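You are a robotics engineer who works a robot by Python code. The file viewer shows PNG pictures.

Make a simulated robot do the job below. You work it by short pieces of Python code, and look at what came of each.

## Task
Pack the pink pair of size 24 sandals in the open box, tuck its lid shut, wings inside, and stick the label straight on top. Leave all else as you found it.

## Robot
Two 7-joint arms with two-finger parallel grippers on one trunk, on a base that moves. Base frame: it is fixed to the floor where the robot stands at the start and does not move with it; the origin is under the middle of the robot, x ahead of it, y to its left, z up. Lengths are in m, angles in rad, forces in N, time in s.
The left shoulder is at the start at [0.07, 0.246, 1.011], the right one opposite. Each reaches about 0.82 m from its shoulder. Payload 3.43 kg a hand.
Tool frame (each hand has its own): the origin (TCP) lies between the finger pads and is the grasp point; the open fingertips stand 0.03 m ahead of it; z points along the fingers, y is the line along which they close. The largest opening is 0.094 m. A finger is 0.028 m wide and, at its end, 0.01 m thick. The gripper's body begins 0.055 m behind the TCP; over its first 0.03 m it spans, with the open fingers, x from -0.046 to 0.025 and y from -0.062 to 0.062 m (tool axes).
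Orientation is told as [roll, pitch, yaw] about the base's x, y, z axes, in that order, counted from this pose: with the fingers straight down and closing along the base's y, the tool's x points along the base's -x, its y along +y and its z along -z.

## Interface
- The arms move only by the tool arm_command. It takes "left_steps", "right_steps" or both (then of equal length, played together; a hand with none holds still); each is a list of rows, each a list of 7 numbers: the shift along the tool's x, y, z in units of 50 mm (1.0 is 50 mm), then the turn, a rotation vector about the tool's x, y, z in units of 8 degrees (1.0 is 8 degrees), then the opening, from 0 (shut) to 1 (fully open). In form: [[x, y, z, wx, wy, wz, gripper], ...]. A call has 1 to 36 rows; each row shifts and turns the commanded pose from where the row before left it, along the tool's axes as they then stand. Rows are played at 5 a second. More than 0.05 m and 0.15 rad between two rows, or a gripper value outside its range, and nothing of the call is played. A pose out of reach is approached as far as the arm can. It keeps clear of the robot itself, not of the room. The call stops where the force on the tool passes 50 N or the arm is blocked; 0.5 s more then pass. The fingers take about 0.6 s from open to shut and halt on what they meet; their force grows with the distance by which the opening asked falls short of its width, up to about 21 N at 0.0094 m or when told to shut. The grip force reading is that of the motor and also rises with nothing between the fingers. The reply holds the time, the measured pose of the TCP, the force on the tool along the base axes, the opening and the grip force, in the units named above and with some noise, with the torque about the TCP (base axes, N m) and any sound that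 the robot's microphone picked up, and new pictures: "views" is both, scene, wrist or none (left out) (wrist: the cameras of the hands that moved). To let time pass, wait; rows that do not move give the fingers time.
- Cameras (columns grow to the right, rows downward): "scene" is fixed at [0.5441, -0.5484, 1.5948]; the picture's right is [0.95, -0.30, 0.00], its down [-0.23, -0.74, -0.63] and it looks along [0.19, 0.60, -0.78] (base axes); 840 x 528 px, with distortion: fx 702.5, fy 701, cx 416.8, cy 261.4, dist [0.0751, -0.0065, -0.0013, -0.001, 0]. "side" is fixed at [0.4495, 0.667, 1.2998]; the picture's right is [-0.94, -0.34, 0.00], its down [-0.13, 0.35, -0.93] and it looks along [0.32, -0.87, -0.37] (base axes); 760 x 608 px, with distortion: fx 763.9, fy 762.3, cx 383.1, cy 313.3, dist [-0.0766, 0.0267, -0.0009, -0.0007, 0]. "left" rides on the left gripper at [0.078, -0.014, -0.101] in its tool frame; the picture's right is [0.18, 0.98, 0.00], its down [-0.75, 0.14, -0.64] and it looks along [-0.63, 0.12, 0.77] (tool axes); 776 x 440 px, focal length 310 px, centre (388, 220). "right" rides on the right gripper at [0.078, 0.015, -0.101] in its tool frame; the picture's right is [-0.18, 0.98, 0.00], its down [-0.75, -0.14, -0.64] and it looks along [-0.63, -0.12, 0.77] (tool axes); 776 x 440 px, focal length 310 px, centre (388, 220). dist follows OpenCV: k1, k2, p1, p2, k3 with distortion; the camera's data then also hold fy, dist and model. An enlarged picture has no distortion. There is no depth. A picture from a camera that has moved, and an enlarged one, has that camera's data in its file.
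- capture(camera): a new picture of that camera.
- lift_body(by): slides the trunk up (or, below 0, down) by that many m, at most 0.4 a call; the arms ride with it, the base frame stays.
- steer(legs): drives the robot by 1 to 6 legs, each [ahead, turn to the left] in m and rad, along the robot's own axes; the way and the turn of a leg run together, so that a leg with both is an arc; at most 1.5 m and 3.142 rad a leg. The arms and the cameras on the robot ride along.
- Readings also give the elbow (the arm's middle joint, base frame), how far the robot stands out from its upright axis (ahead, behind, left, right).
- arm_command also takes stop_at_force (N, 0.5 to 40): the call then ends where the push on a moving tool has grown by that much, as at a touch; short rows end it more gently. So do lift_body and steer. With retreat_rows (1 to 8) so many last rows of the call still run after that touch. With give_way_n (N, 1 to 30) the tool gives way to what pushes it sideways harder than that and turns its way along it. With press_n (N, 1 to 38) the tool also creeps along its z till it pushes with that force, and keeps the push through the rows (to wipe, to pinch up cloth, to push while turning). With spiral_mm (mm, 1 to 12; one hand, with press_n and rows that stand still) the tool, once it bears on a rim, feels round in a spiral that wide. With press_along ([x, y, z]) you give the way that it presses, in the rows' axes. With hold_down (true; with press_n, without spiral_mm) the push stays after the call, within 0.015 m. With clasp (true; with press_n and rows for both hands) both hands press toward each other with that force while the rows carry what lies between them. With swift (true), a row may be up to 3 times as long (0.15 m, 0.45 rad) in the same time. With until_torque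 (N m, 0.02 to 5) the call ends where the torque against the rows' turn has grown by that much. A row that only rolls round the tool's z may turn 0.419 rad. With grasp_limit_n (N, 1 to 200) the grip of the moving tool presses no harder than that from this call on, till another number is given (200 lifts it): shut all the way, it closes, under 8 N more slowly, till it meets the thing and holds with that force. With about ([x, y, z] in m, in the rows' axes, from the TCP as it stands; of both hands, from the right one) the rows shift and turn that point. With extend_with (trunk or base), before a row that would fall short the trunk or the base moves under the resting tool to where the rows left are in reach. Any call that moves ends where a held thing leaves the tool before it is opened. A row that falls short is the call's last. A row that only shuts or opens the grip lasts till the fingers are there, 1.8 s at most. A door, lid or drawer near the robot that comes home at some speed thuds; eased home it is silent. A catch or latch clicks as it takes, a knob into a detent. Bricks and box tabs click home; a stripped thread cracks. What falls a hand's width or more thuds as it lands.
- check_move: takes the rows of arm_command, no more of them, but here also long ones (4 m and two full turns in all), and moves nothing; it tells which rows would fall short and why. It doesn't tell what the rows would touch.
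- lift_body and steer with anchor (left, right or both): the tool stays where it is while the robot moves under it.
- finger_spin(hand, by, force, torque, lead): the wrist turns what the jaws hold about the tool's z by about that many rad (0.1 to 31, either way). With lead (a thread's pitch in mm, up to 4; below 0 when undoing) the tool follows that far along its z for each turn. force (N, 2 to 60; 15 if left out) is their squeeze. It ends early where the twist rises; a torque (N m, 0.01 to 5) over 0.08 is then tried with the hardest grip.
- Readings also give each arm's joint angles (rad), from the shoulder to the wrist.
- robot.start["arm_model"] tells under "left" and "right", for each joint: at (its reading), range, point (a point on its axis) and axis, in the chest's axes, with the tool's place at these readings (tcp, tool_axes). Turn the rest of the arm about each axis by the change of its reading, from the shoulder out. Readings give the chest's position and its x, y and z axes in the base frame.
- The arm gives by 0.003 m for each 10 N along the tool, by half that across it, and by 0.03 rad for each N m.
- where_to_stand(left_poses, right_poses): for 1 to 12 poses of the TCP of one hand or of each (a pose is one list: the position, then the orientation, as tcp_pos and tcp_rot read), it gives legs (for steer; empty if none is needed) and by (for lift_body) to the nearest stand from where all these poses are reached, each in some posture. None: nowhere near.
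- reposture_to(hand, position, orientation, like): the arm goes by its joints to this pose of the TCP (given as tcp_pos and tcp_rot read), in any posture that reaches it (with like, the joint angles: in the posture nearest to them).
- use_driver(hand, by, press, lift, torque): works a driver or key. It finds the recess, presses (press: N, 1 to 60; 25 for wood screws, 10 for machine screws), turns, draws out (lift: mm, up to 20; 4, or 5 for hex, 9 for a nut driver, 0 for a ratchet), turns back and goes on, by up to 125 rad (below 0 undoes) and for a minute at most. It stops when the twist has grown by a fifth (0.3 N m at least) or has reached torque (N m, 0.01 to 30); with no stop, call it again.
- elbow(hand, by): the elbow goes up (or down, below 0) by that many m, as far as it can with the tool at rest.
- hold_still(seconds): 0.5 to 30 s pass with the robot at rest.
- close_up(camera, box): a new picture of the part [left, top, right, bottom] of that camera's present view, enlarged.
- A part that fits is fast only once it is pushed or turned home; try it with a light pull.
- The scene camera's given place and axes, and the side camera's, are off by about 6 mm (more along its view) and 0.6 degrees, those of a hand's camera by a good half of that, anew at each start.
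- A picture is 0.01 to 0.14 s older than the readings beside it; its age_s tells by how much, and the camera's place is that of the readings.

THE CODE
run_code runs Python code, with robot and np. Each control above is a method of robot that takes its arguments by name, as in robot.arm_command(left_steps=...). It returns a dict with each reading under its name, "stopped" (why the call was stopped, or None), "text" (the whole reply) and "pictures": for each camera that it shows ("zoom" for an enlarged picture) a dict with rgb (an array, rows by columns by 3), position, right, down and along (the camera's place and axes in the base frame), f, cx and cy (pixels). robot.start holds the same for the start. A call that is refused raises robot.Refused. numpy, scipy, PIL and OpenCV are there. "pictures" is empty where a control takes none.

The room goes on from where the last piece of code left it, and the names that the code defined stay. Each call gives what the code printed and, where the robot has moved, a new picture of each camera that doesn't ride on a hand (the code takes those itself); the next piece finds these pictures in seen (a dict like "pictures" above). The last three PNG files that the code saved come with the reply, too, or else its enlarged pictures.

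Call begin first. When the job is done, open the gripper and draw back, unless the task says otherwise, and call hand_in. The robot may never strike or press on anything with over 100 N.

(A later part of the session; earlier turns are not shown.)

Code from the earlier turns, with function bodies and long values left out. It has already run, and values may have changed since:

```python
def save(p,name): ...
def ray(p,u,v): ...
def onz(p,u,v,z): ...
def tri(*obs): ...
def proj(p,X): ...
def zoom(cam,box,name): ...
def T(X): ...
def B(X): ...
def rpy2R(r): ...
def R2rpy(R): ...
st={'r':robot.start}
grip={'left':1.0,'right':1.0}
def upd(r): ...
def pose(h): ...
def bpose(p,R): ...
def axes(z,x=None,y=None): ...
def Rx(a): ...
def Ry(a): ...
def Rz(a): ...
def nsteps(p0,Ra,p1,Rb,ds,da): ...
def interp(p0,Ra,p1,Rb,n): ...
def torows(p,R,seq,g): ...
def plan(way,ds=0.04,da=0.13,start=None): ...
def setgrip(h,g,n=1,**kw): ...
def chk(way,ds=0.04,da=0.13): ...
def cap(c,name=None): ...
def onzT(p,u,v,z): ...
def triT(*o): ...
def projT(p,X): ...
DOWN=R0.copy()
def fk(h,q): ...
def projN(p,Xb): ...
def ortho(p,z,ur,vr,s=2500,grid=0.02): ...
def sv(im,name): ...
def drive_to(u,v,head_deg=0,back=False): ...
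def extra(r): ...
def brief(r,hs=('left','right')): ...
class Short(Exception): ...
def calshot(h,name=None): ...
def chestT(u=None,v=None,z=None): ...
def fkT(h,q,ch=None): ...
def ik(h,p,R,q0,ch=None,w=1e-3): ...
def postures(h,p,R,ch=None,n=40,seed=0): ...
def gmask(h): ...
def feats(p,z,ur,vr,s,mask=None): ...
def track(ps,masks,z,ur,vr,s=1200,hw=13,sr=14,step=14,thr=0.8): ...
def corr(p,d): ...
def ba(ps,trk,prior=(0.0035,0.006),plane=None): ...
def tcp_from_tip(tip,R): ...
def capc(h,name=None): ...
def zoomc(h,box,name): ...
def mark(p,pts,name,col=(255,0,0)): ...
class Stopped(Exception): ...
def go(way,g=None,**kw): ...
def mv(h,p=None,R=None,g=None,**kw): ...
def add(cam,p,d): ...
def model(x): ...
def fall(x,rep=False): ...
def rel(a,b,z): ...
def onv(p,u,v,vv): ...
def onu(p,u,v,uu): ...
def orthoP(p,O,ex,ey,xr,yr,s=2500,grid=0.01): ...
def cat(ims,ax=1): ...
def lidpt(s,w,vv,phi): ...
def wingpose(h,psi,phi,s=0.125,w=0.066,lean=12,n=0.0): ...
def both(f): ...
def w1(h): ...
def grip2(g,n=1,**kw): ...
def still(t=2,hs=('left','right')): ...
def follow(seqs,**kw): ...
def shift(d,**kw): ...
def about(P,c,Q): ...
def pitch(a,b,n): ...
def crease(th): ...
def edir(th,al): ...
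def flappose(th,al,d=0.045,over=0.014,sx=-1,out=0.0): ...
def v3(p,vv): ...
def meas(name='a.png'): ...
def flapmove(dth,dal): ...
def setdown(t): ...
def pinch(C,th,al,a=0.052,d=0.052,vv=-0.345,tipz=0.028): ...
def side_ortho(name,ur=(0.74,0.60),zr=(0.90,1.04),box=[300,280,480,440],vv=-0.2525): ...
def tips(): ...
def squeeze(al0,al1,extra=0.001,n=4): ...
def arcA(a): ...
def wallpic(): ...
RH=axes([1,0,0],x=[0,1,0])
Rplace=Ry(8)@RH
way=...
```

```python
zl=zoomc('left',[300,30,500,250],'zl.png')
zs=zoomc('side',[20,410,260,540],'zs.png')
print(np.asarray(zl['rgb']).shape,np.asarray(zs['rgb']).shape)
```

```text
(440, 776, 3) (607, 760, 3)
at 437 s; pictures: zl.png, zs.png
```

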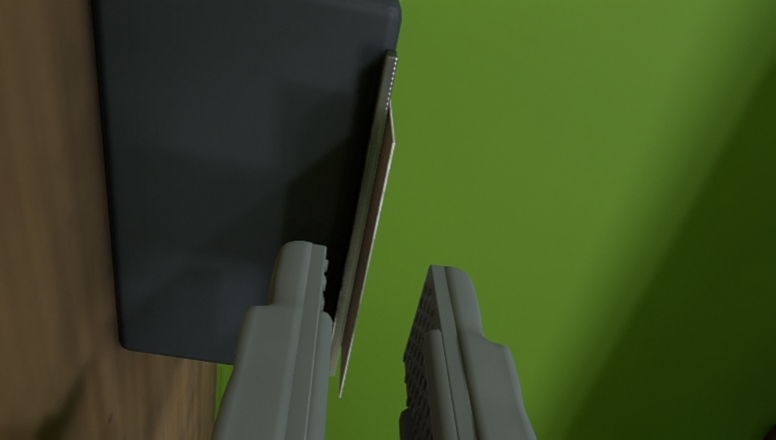

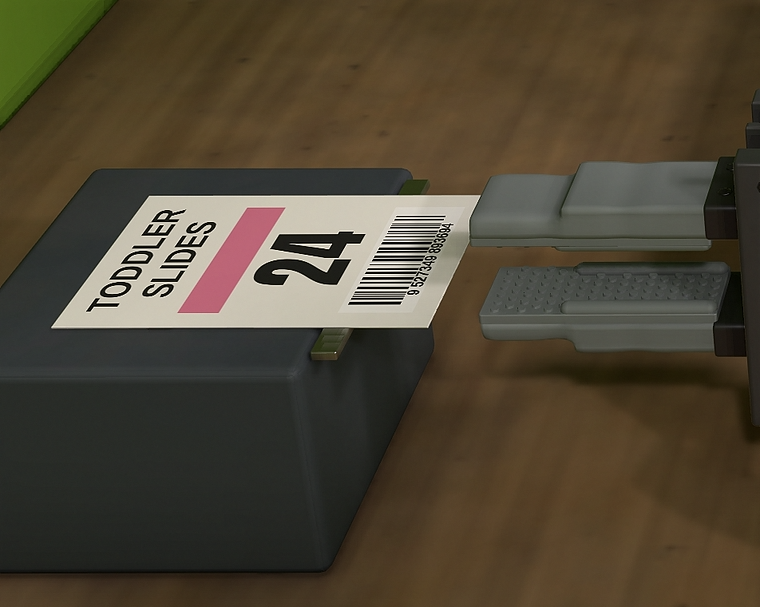

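```python
A,e=triT((zl,394.5,143),(zs,429,328)); print(A,e)
print(onu(zl,394.5,143,0.866),onu(zl,340,398,0.866))
print(onzT(zs,429,328,0.8965),onzT(zs,51,327.5,0.8965),onzT(zs,149,195.5,0.8965))
print(onzT(zs,480,241,0.8972+0.0115),onzT(zs,479,317,0.8972-0.0115))
```

```text
[ 0.8663 -0.1215  0.8947] [1.2, 1.2]
[ 0.866  -0.1207  0.8937] [ 0.866  -0.1975  0.8935]
[ 0.8654 -0.1208  0.8965] [ 0.9799 -0.1211  0.8965] [ 0.9803 -0.1979  0.8965]
[ 0.8564 -0.1502  0.9087] [ 0.8571 -0.1429  0.8857]
at 437 s; pictures: none, as the robot has not moved
```

```python
p,R=pose('left')
for px in [(326,246),(430,265)]:
    print(onv(zl,*px,p[1]+0.0135), onu(zl,*px,p[0]+0.028))
print(T(zl['position']))
zl2=zoomc('left',[335,130,455,240],'zl2.png')
```

```text
[ 0.8599 -0.1452  0.8822] [ 0.8566 -0.1435  0.8821]
[ 0.8591 -0.1452  0.9075] [ 0.8566 -0.1439  0.907 ]
[ 0.7262 -0.0751  0.8793]
at 437 s; pictures: zl2.png
```

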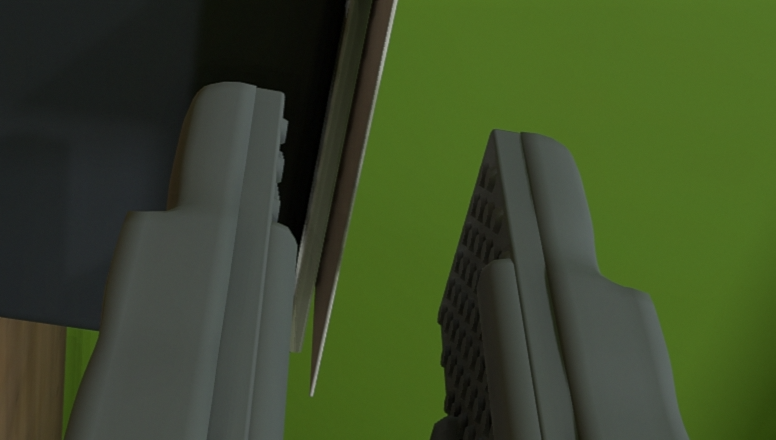

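```python
r=mv('left',[0.853,-0.1595,0.8962],RH,ds=0.005,stop_at_force=4)
zl=zoomc('left',[300,30,500,250],'zl.png')
zs=zoomc('side',[20,410,260,540],'zs.png')
```

```text
t 438.4 stopped: None [] chest z 1.1891
  left p [ 0.8528 -0.1612  0.8957] z [ 1.    -0.     0.001] x [0.    1.    0.005] F [-0.4 -0.2  0.1] M [-0.01 -0.02 -0.04] w 0.0232 gf 0.2 elb [ 0.49 -0.07  1.17]
at 438 s; pictures: scene, side, zl.png, zs.png
```

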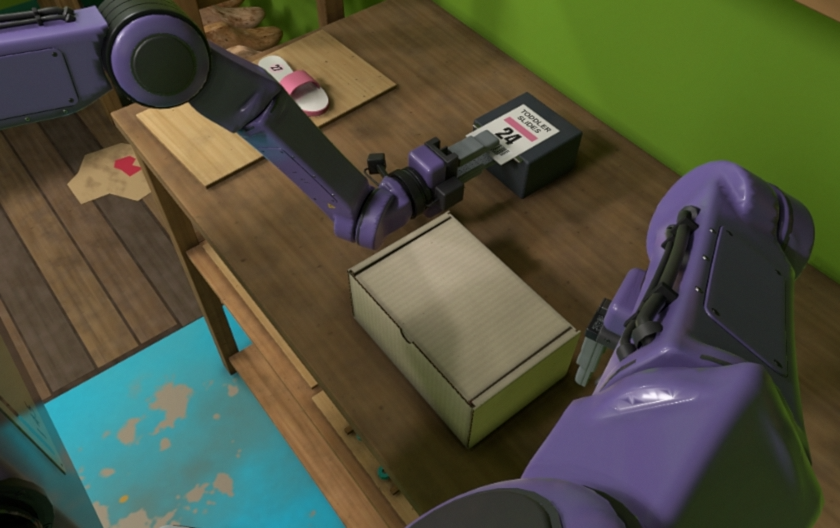

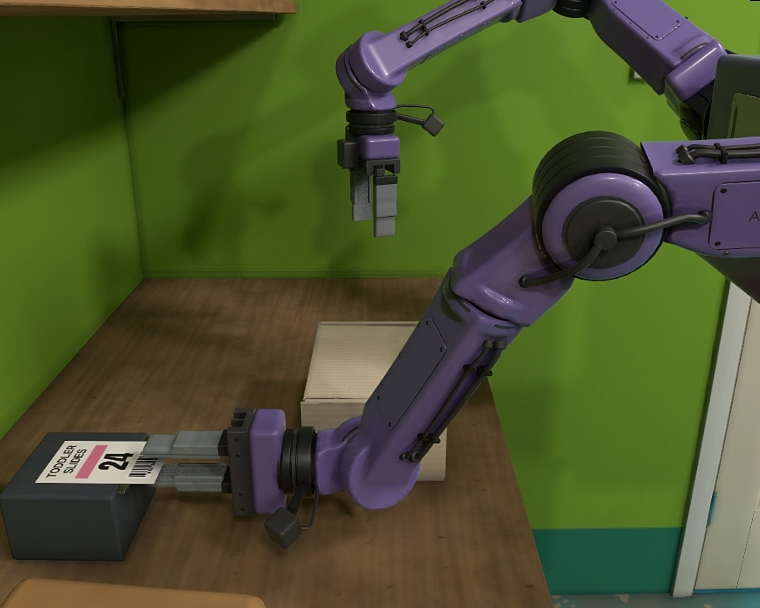

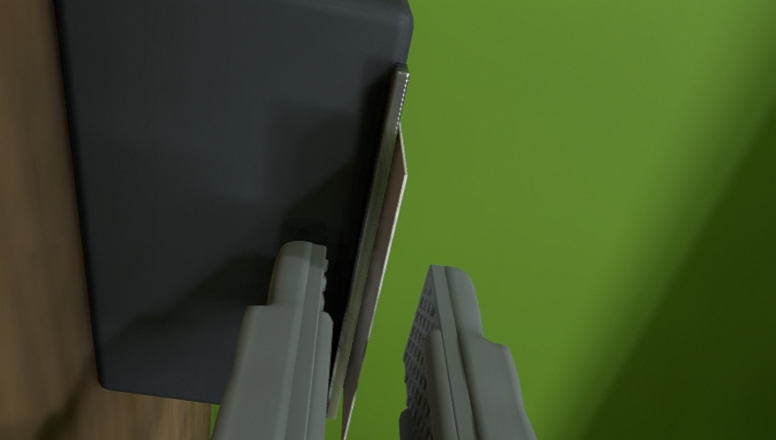

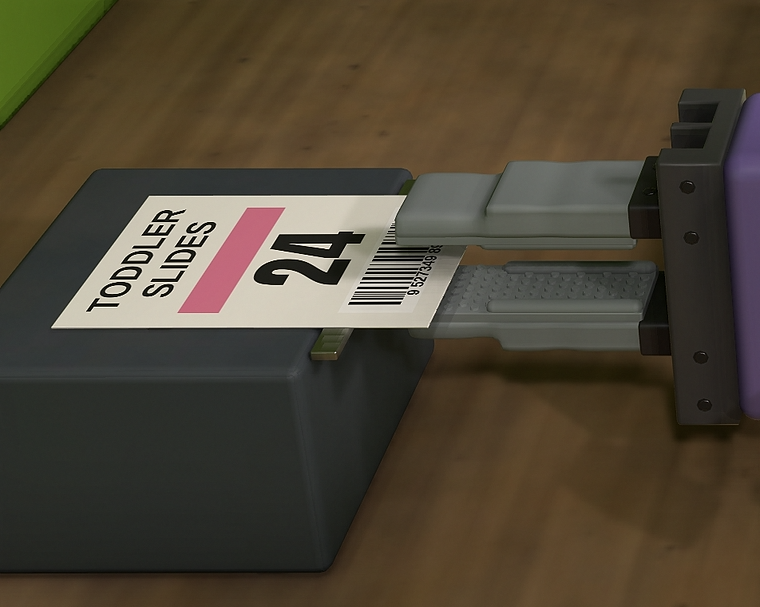

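```python
r=shift({'left':[0.001,0.0016,0.0004]})
rows=[[0,0,0,0,0,0,g] for g in (0.18,0.12,0.08,0.04,0.0,0.0,0.0)]
grip['left']=0.0
r=upd(robot.arm_command(left_steps=rows)); brief(r,['left'])
still(1,('left',))
zl=zoomc('left',[300,30,500,250],'zl.png')
zs=zoomc('side',[20,410,260,540],'zs.png')
```

```text
t 439.1 stopped: None [] chest z 1.1891
  left p [ 0.8531 -0.1597  0.8967] z [ 1.    -0.     0.001] x [0.    1.    0.005] F [-0.2 -0.   0.5] M [ 0.01 -0.   -0.03] w 0.0232 gf 0.0 elb [ 0.49 -0.07  1.17]
t 441.3 stopped: None [] chest z 1.1891
  left p [ 0.8528 -0.1595  0.8962] z [ 1.    -0.     0.001] x [0.    1.    0.003] F [-0.2  0.2  0.7] M [-0.05 -0.08  0.04] w 0.0 gf 20.2 elb [ 0.49 -0.07  1.17]
   mean left F [0.11 0.6  0.3 ] M [-0.06   0.011  0.01 ] p [ 0.853  -0.1601  0.8947]
at 442 s; pictures: scene, side, zl.png, zs.png
```

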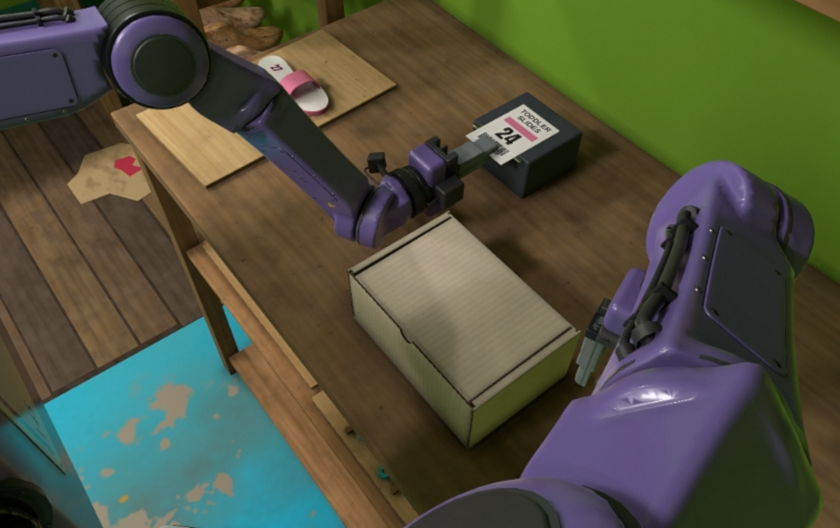

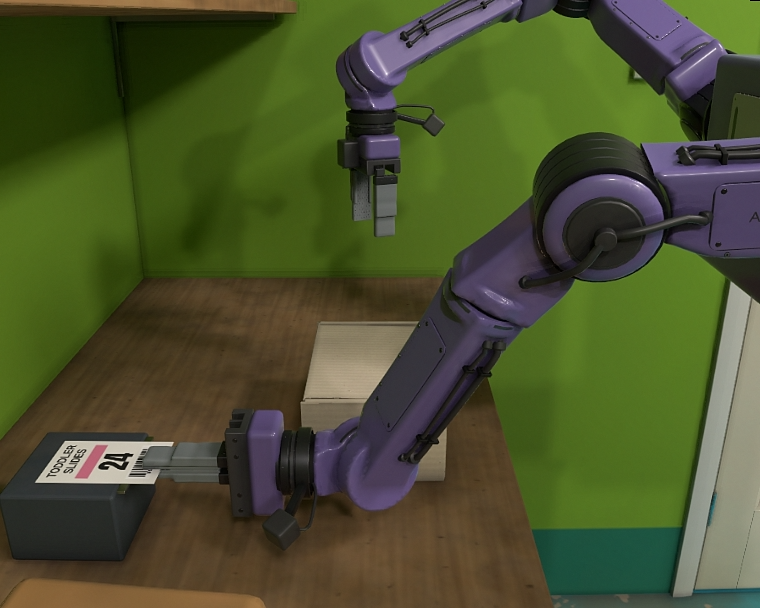

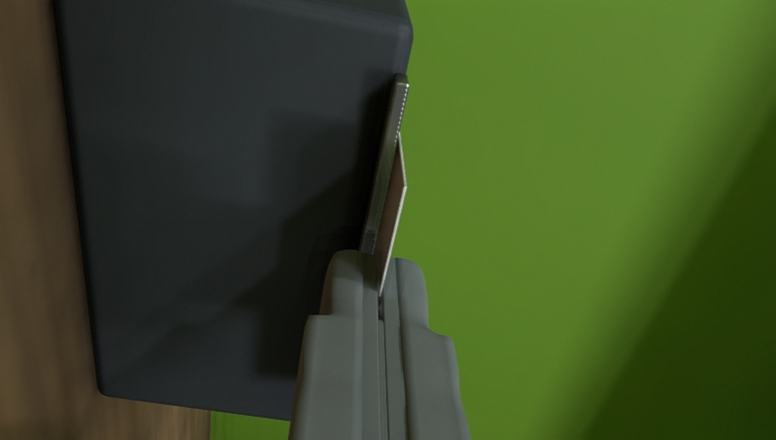

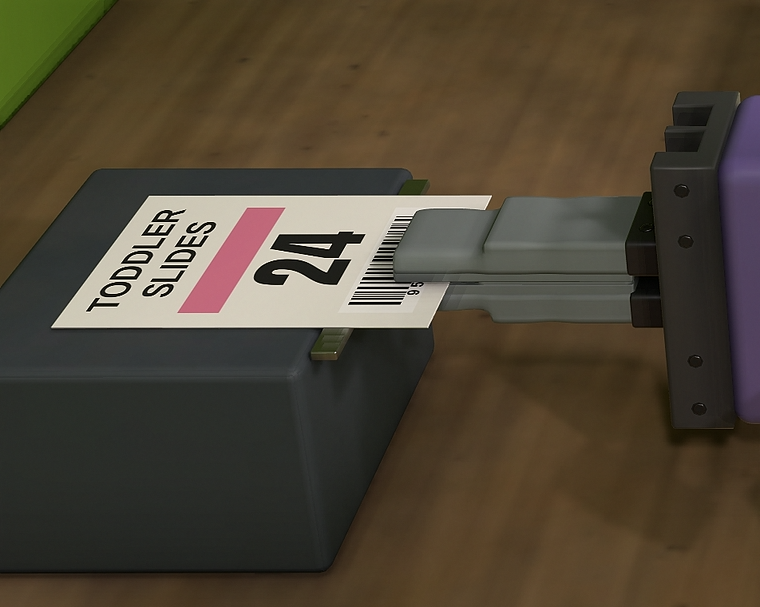

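```python
Pg,Rg=pose('left')
r=shift({'left':[-0.012,0,0.006]},stop_at_force=8)
zl=zoomc('left',[300,30,500,250],'zl.png')
zs=zoomc('side',[20,410,260,540],'zs.png')
```

```text
t 443.6 stopped: None [] chest z 1.1891
  left p [ 0.8415 -0.1595  0.9015] z [ 1.    -0.    -0.001] x [0.    1.    0.005] F [-0.5  0.3  0.1] M [ 0.01 -0.05  0.01] w 0.0 gf 20.3 elb [ 0.49 -0.08  1.18]
at 444 s; pictures: scene, side, zl.png, zs.png
```

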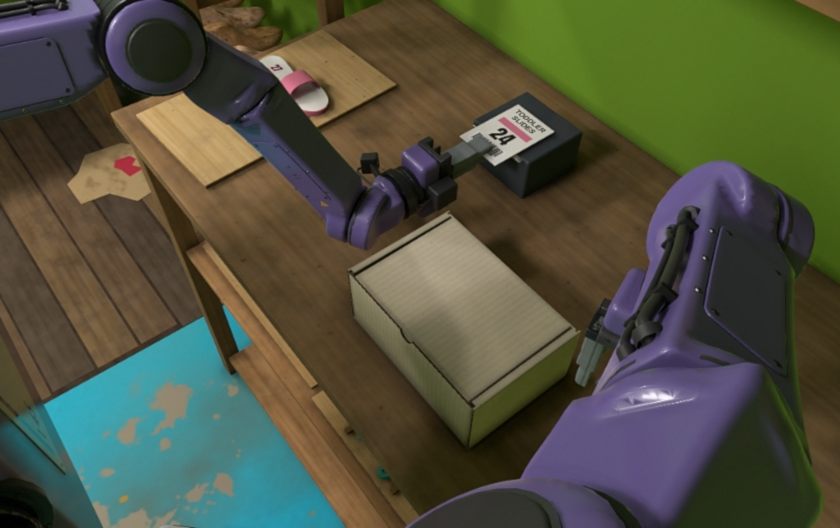

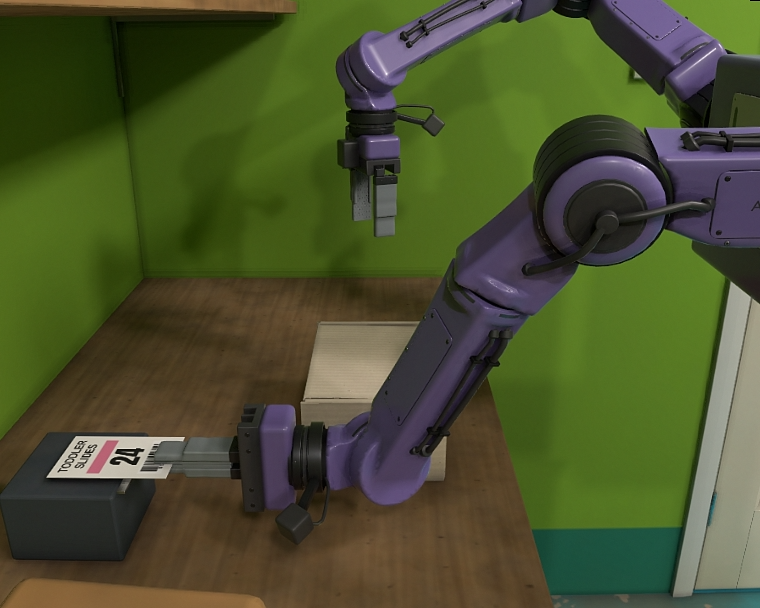

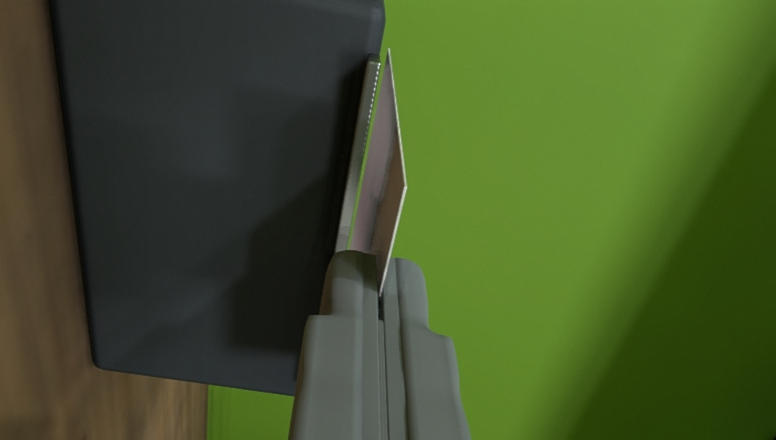

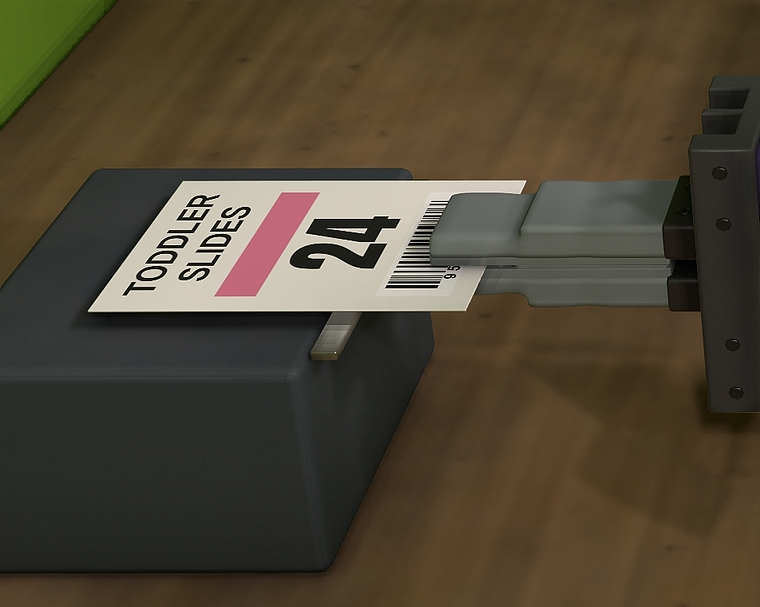

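```python
r=go({'left':[([0.825,-0.1595,0.93],RH),([0.82,-0.1595,0.98],RH)]},ds=0.012)
zsn=zoomc('scene',[320,190,620,460],'zsn.png')
pr=capc('right','pr.png')
o=ortho(zsn,0.9205,(0.55,0.77),(-0.50,-0.20),s=3000,grid=0.02); sv(o,'o.png')
```

```text
t 445.7 stopped: None [] chest z 1.191
  left p [ 0.8198 -0.1614  0.9785] z [ 1.    -0.002  0.002] x [ 0.002  1.    -0.006] F [ 0.3 -0.3 -0.2] M [-0.04  0.    0.01] w 0.0 gf 20.0 elb [ 0.48 -0.06  1.26]
at 446 s; pictures: scene, side, zsn.png, pr.png, o.png
```

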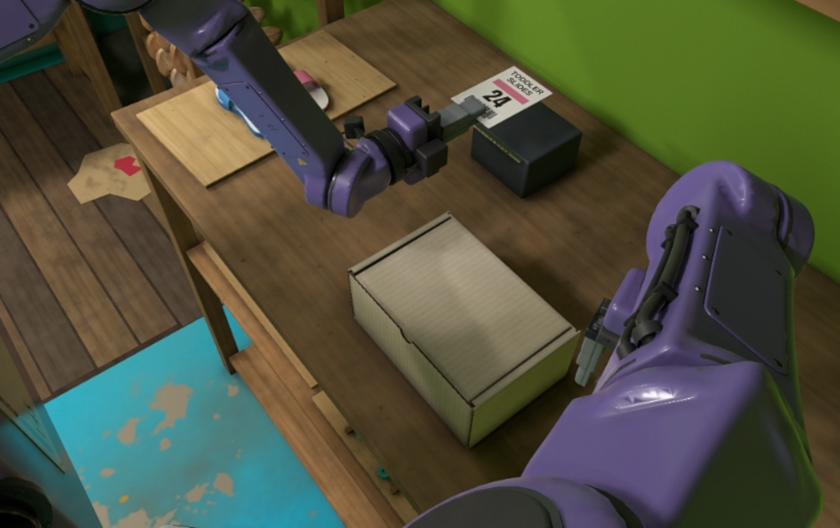

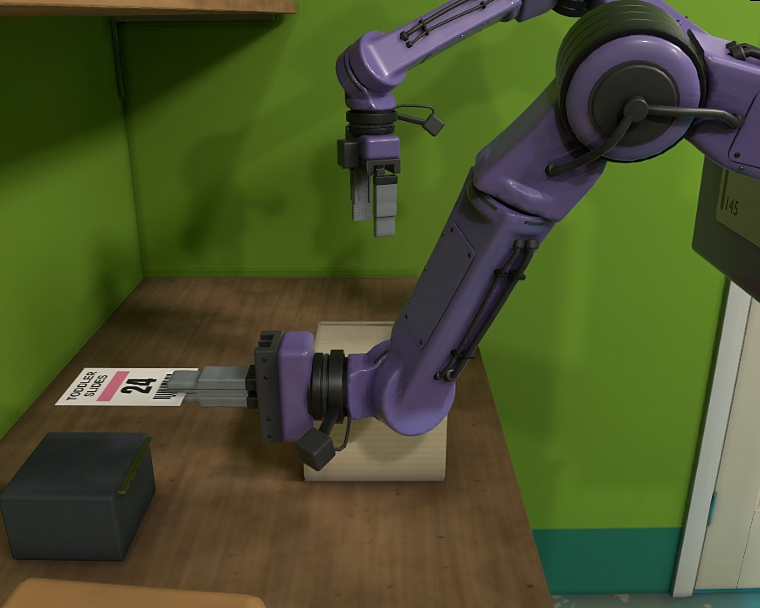

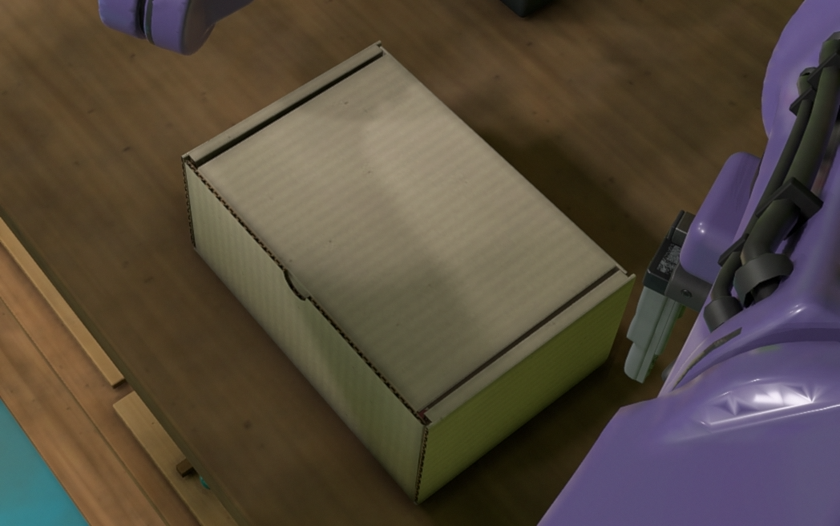

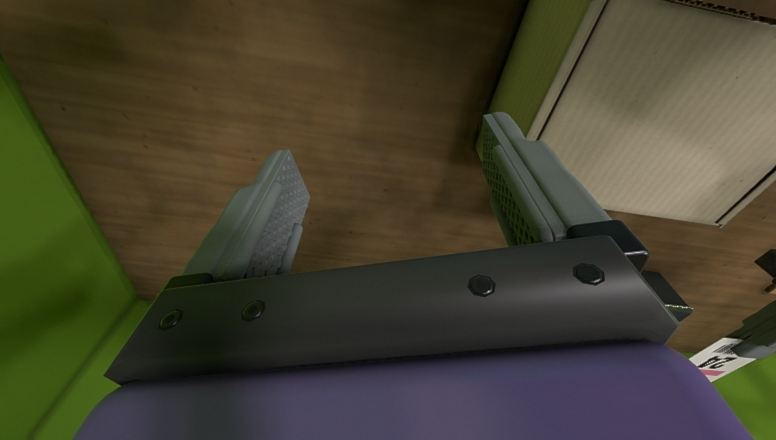

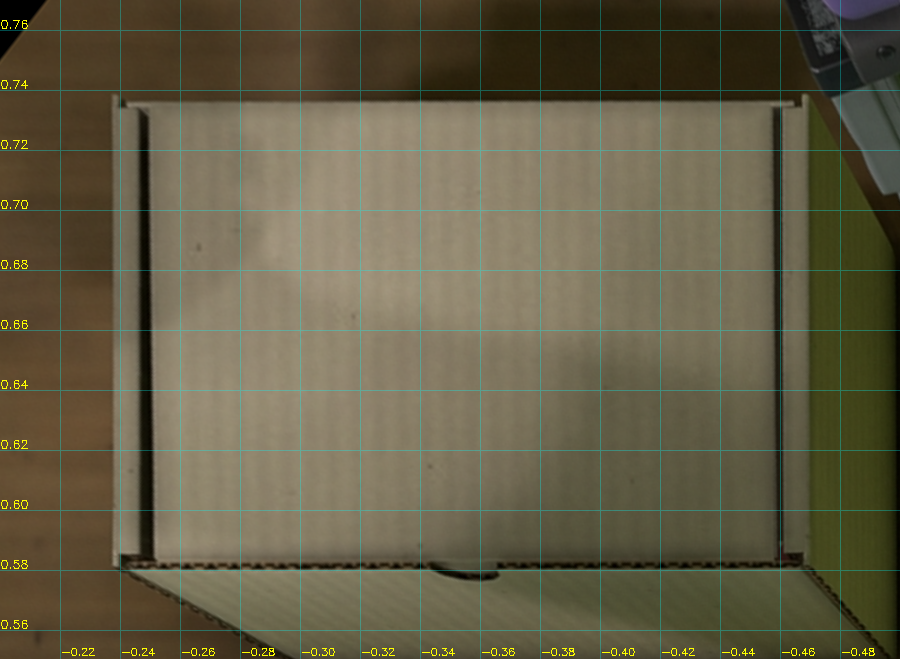

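```python
print(Rplace, st['r']['left_joints'] if 'left_joints' in st['r'] else [k for k in st['r'] if 'joint' in k])
way={'left':[([0.80,-0.17,1.0],RH),([0.62,-0.30,1.0],RH),([0.592,-0.3535,0.965],Rplace)]}
chk(way)
```

```text
[[ 0.      0.1392  0.9903]
 [ 1.      0.      0.    ]
 [ 0.      0.9903 -0.1392]] ['left_joint angles', 'right_joint angles', "left joints allow a turn about the tool's z of"]
every row is in reach
at 446 s; pictures: scene, side
```

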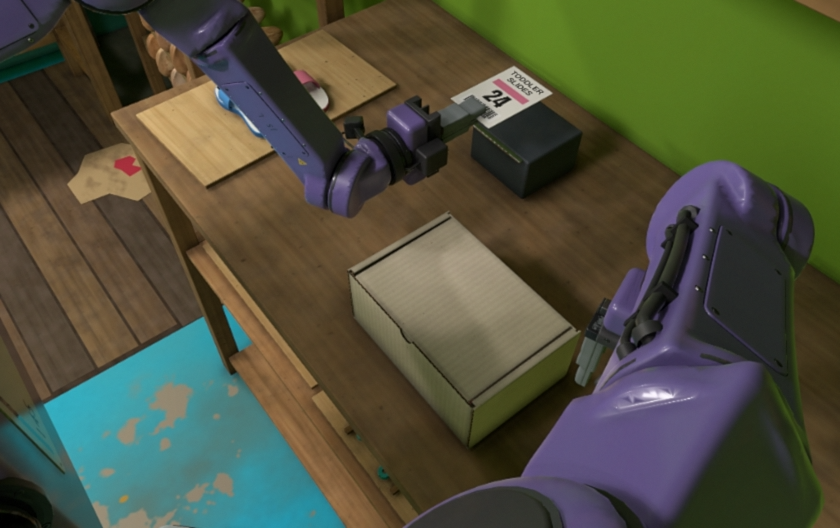

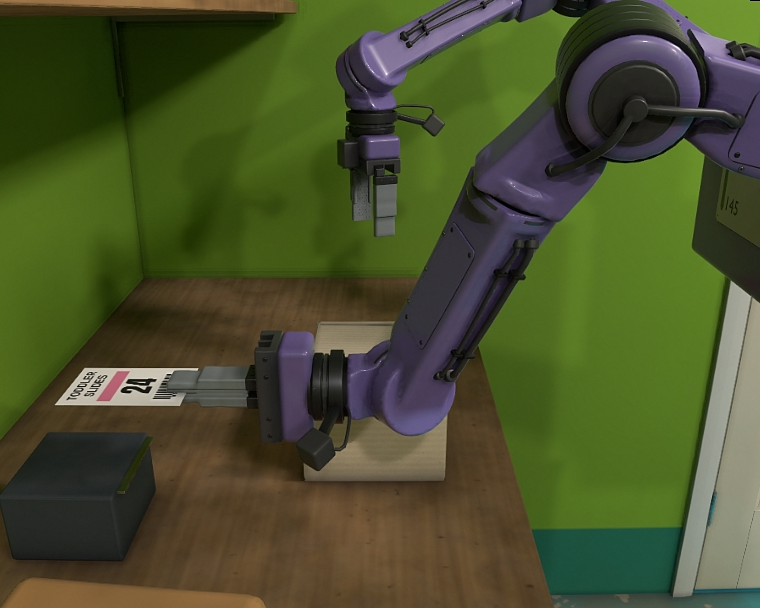

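```python
way={'left':[([0.78,-0.16,1.01],RH),([0.63,-0.23,1.015],RH),([0.60,-0.33,1.0],Ry(4)@RH),([0.592,-0.3535,0.965],Rplace)]}
r=go(way,ds=0.018)
print(r['left_joint angles'])
pl=capc('left','l0.png')
zs=zoomc('side',[260,290,520,490],'zs.png')
```

```text
t 450.7 stopped: None [] chest z 1.1942
  left p [ 0.5922 -0.3539  0.9677] z [ 0.99   0.004 -0.14 ] x [-0.004  1.     0.003] F [ 0.6 -0.7  0. ] M [-0.01  0.01 -0.01] w 0.0 gf 19.9 elb [ 0.48 -0.12  1.22]
[1.744, -0.206, 0.871, 1.843, -1.951, -2.238, 1.625]
at 451 s; pictures: scene, side, l0.png, zs.png
```

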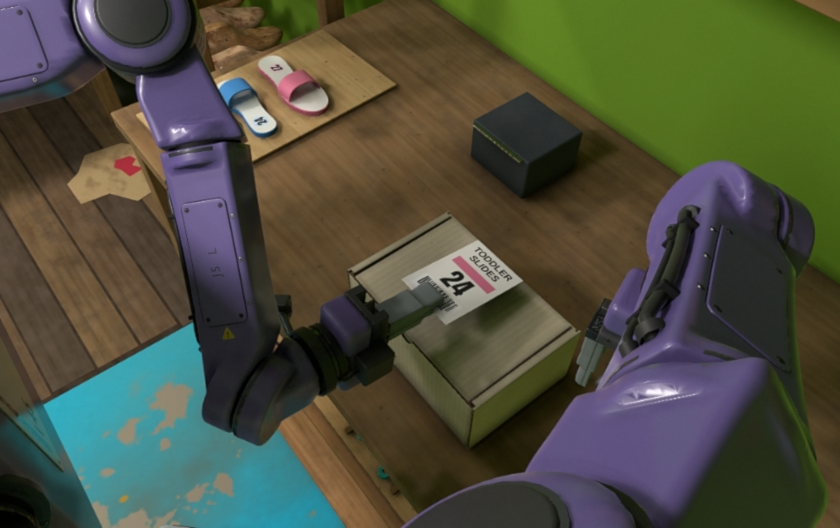

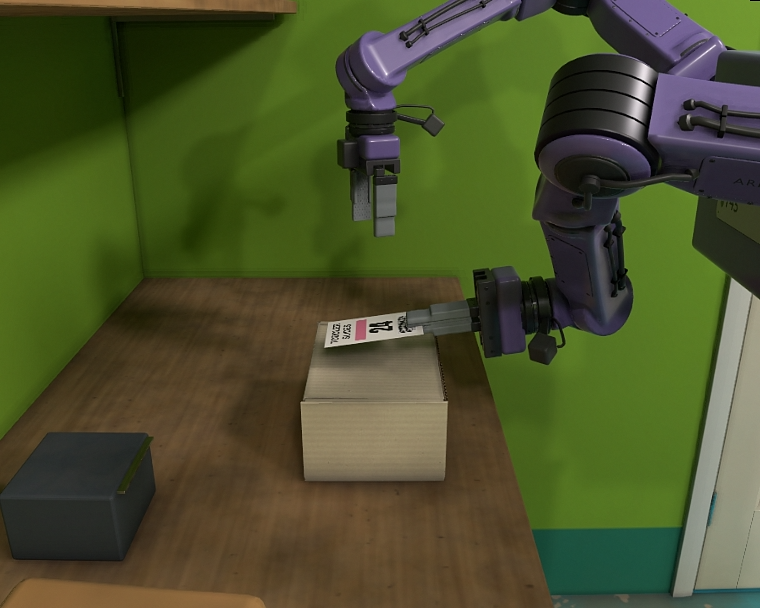

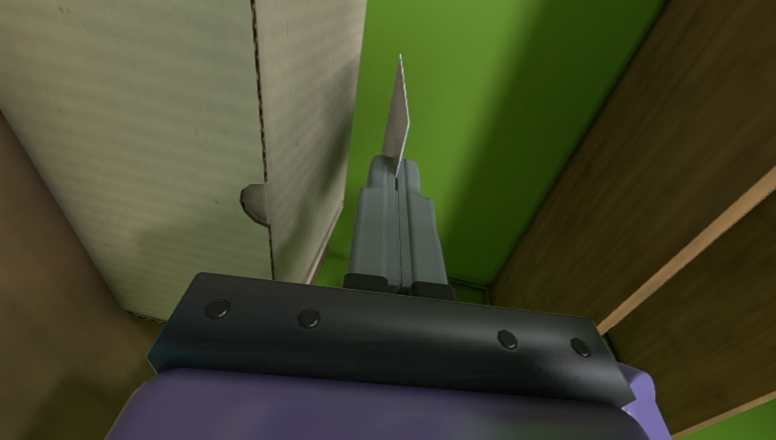

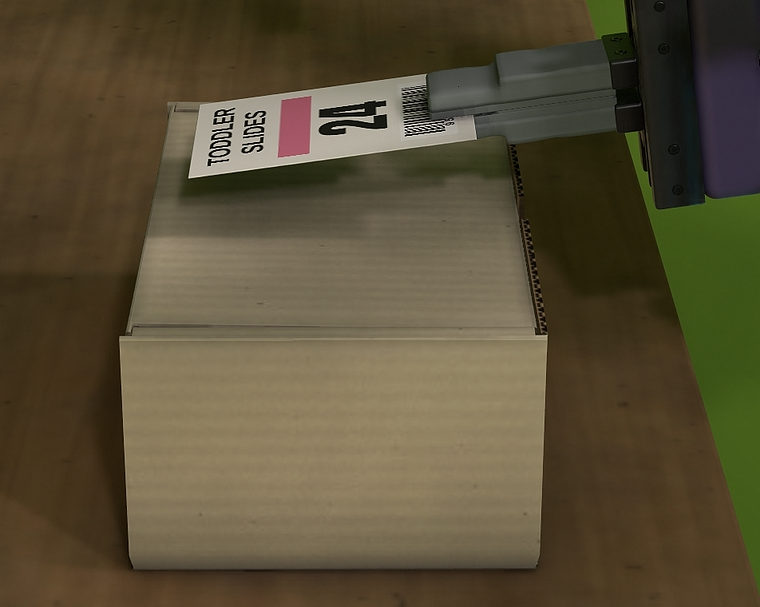

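```python
R9=Ry(9)@RH
r=mv('left',[0.592,-0.3535,0.946],R9,ds=0.005)
still(0.6,('left',))
zsn=zoomc('scene',[320,190,620,460],'zsn.png')
zs=zoomc('side',[290,300,480,420],'zs.png')
zl=zoomc('left',[240,20,500,250],'zl.png')
p,R=pose('left')
o1=ortho(zsn,0.9205,(0.57,0.75),(-0.48,-0.23),s=3000,grid=0.01)
o2=orthoP(zsn,p,-R[:,0],R[:,2],(-0.125,0.125),(-0.02,0.16),s=3000,grid=0.01)
sv(cat([o1,o2]),'o.png')
```

```text
t 452.3 stopped: None [] chest z 1.1882
  left p [ 0.5926 -0.3518  0.945 ] z [ 0.987 -0.007 -0.158] x [ 0.006  1.    -0.005] F [-1.  -0.1  0.1] M [-0.03  0.    0.  ] w 0.0 gf 20.5 elb [ 0.48 -0.13  1.21]
   mean left F [-0.15 -0.69  0.  ] M [ 0.003 -0.022  0.   ] p [ 0.5928 -0.3516  0.9454]
at 453 s; pictures: scene, side, zs.png, zl.png, o.png
```

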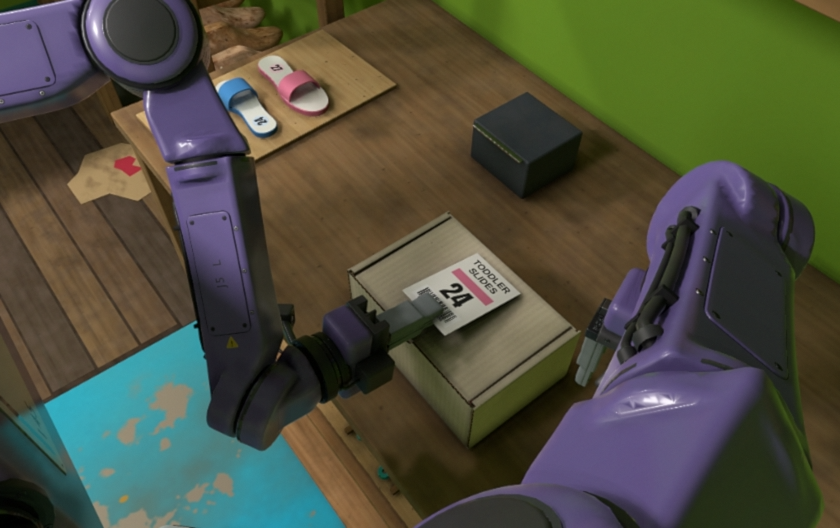

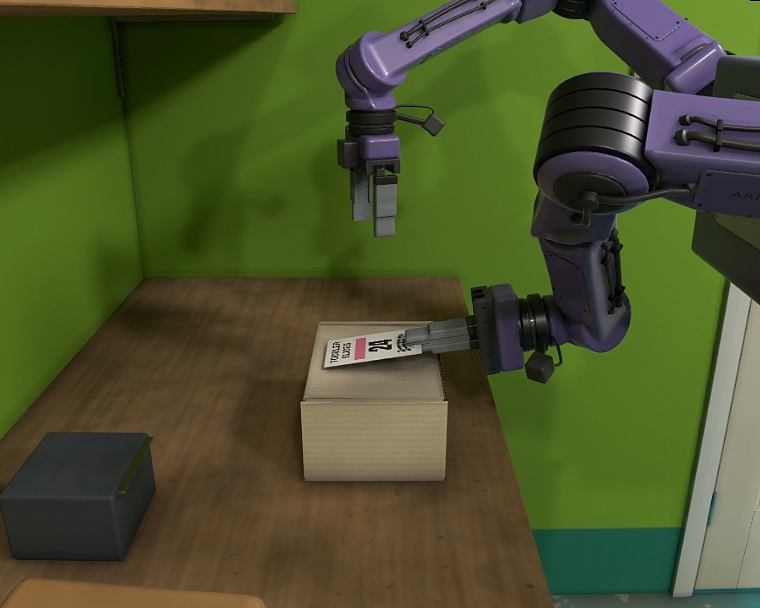

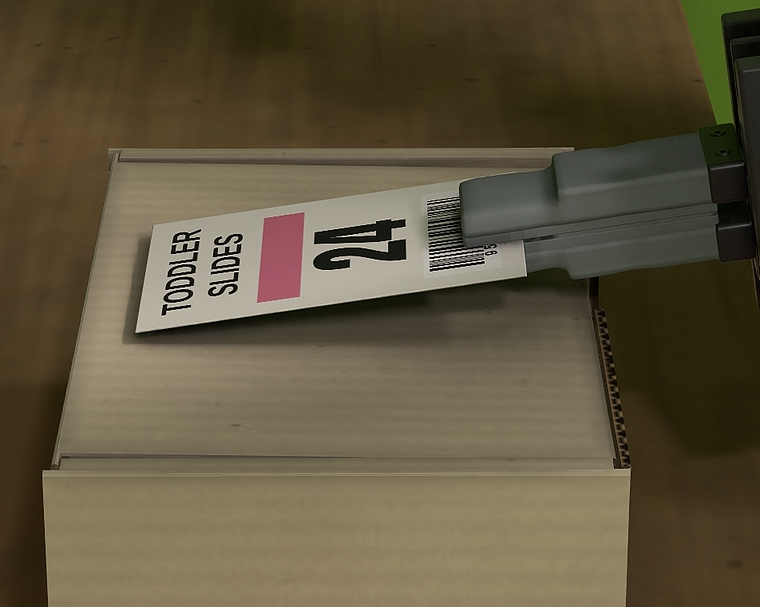

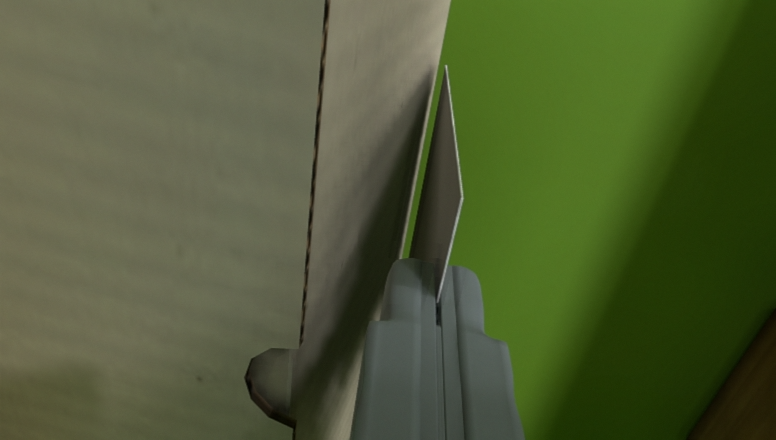

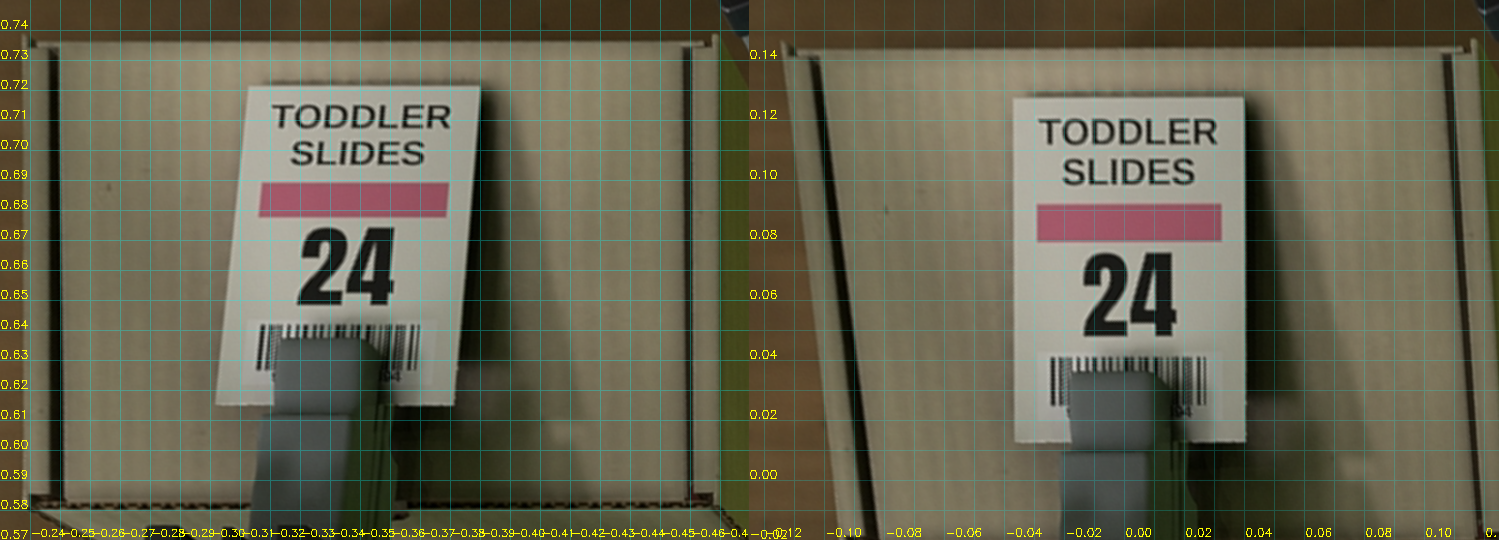

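```python
setgrip('right',0.0)
way={'right':[([0.69,-0.48,1.04],Rz(10)@DOWN),([0.702,-0.353,1.01],DOWN)]}
chk(way)
r=go(way,ds=0.018)
print(r['right_joint angles'],pose('left'))
pr=capc('right','pr.png')
```

```text
t 453.6 stopped: None [] chest z 1.1883
  right p [ 0.6633 -0.5796  1.0492] z [-0.005  0.    -1.   ] x [-0.94  -0.341  0.005] F [-0.  -0.1 -0.6] M [ 0.01  0.01 -0.02] w 0.0001 gf 16.1 elb [ 0.37 -0.69  1.36]
every row is in reach
t 457.1 stopped: None [] chest z 1.1924
  right p [ 0.6994 -0.3517  1.0108] z [-0.     0.002 -1.   ] x [-1.    -0.003  0.   ] F [ 0.2  0.5 -0.1] M [-0.01  0.    0.03] w 0.0001 gf 15.1 elb [ 0.45 -0.52  1.34]
[2.192, 0.028, 0.597, 1.306, -0.22, -1.248, 0.988] (array([ 0.5926, -0.3517,  0.9453]), array([[ 0.006 ,  0.1582,  0.9874],
       [ 1.    ,  0.004 , -0.0067],
       [-0.005 ,  0.9874, -0.1581]]))
at 457 s; pictures: scene, side, pr.png
```

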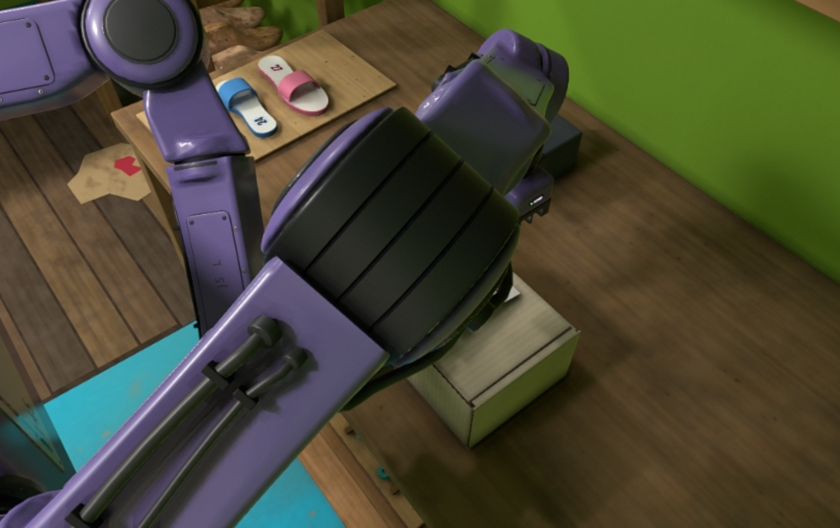

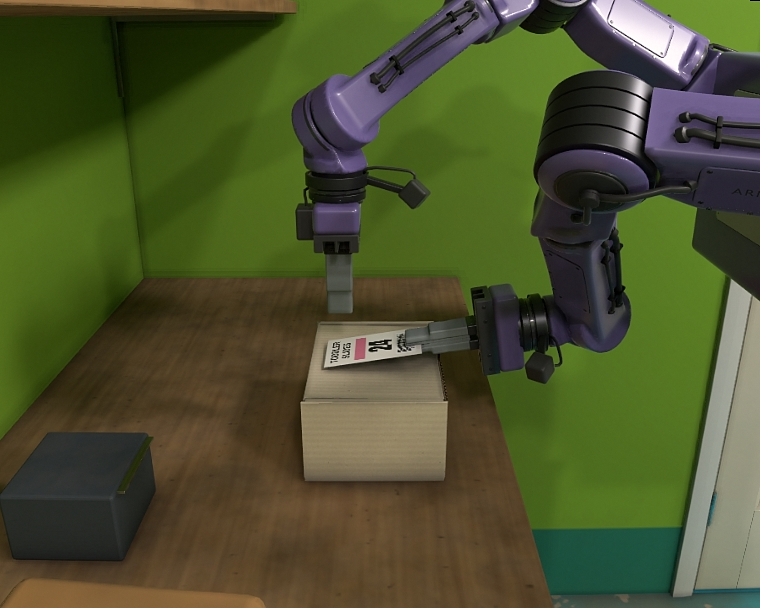

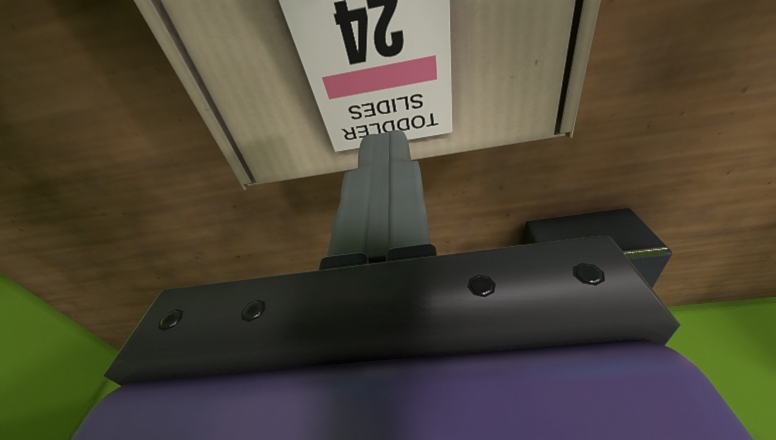

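```python
def gap(name='g.png'):
    zl=zoomc('left',[340,30,460,190],'zl.png')
    zs=zoomc('side',[305,305,465,395],'zs.png')
    return zl,zs
r=shift({'left':[0,0,-0.0025]})
still(0.6,('left',))
zl,zs=gap()
# far-left label corner from two cameras
zr=zoomc('right',[300,60,480,170],'zr.png')
```

```text
t 457.6 stopped: None [] chest z 1.1924
  left p [ 0.5932 -0.3525  0.9425] z [ 0.988 -0.005 -0.157] x [ 0.004  1.    -0.008] F [-0.8  0.3  0.1] M [-0.01  0.01 -0.01] w 0.0 gf 20.2 elb [ 0.48 -0.12  1.21]
   mean left F [ 0.14  0.38 -0.1 ] M [-0.042 -0.027  0.04 ] p [ 0.5931 -0.3525  0.9422]
at 458 s; pictures: scene, side, zl.png, zs.png, zr.png
```

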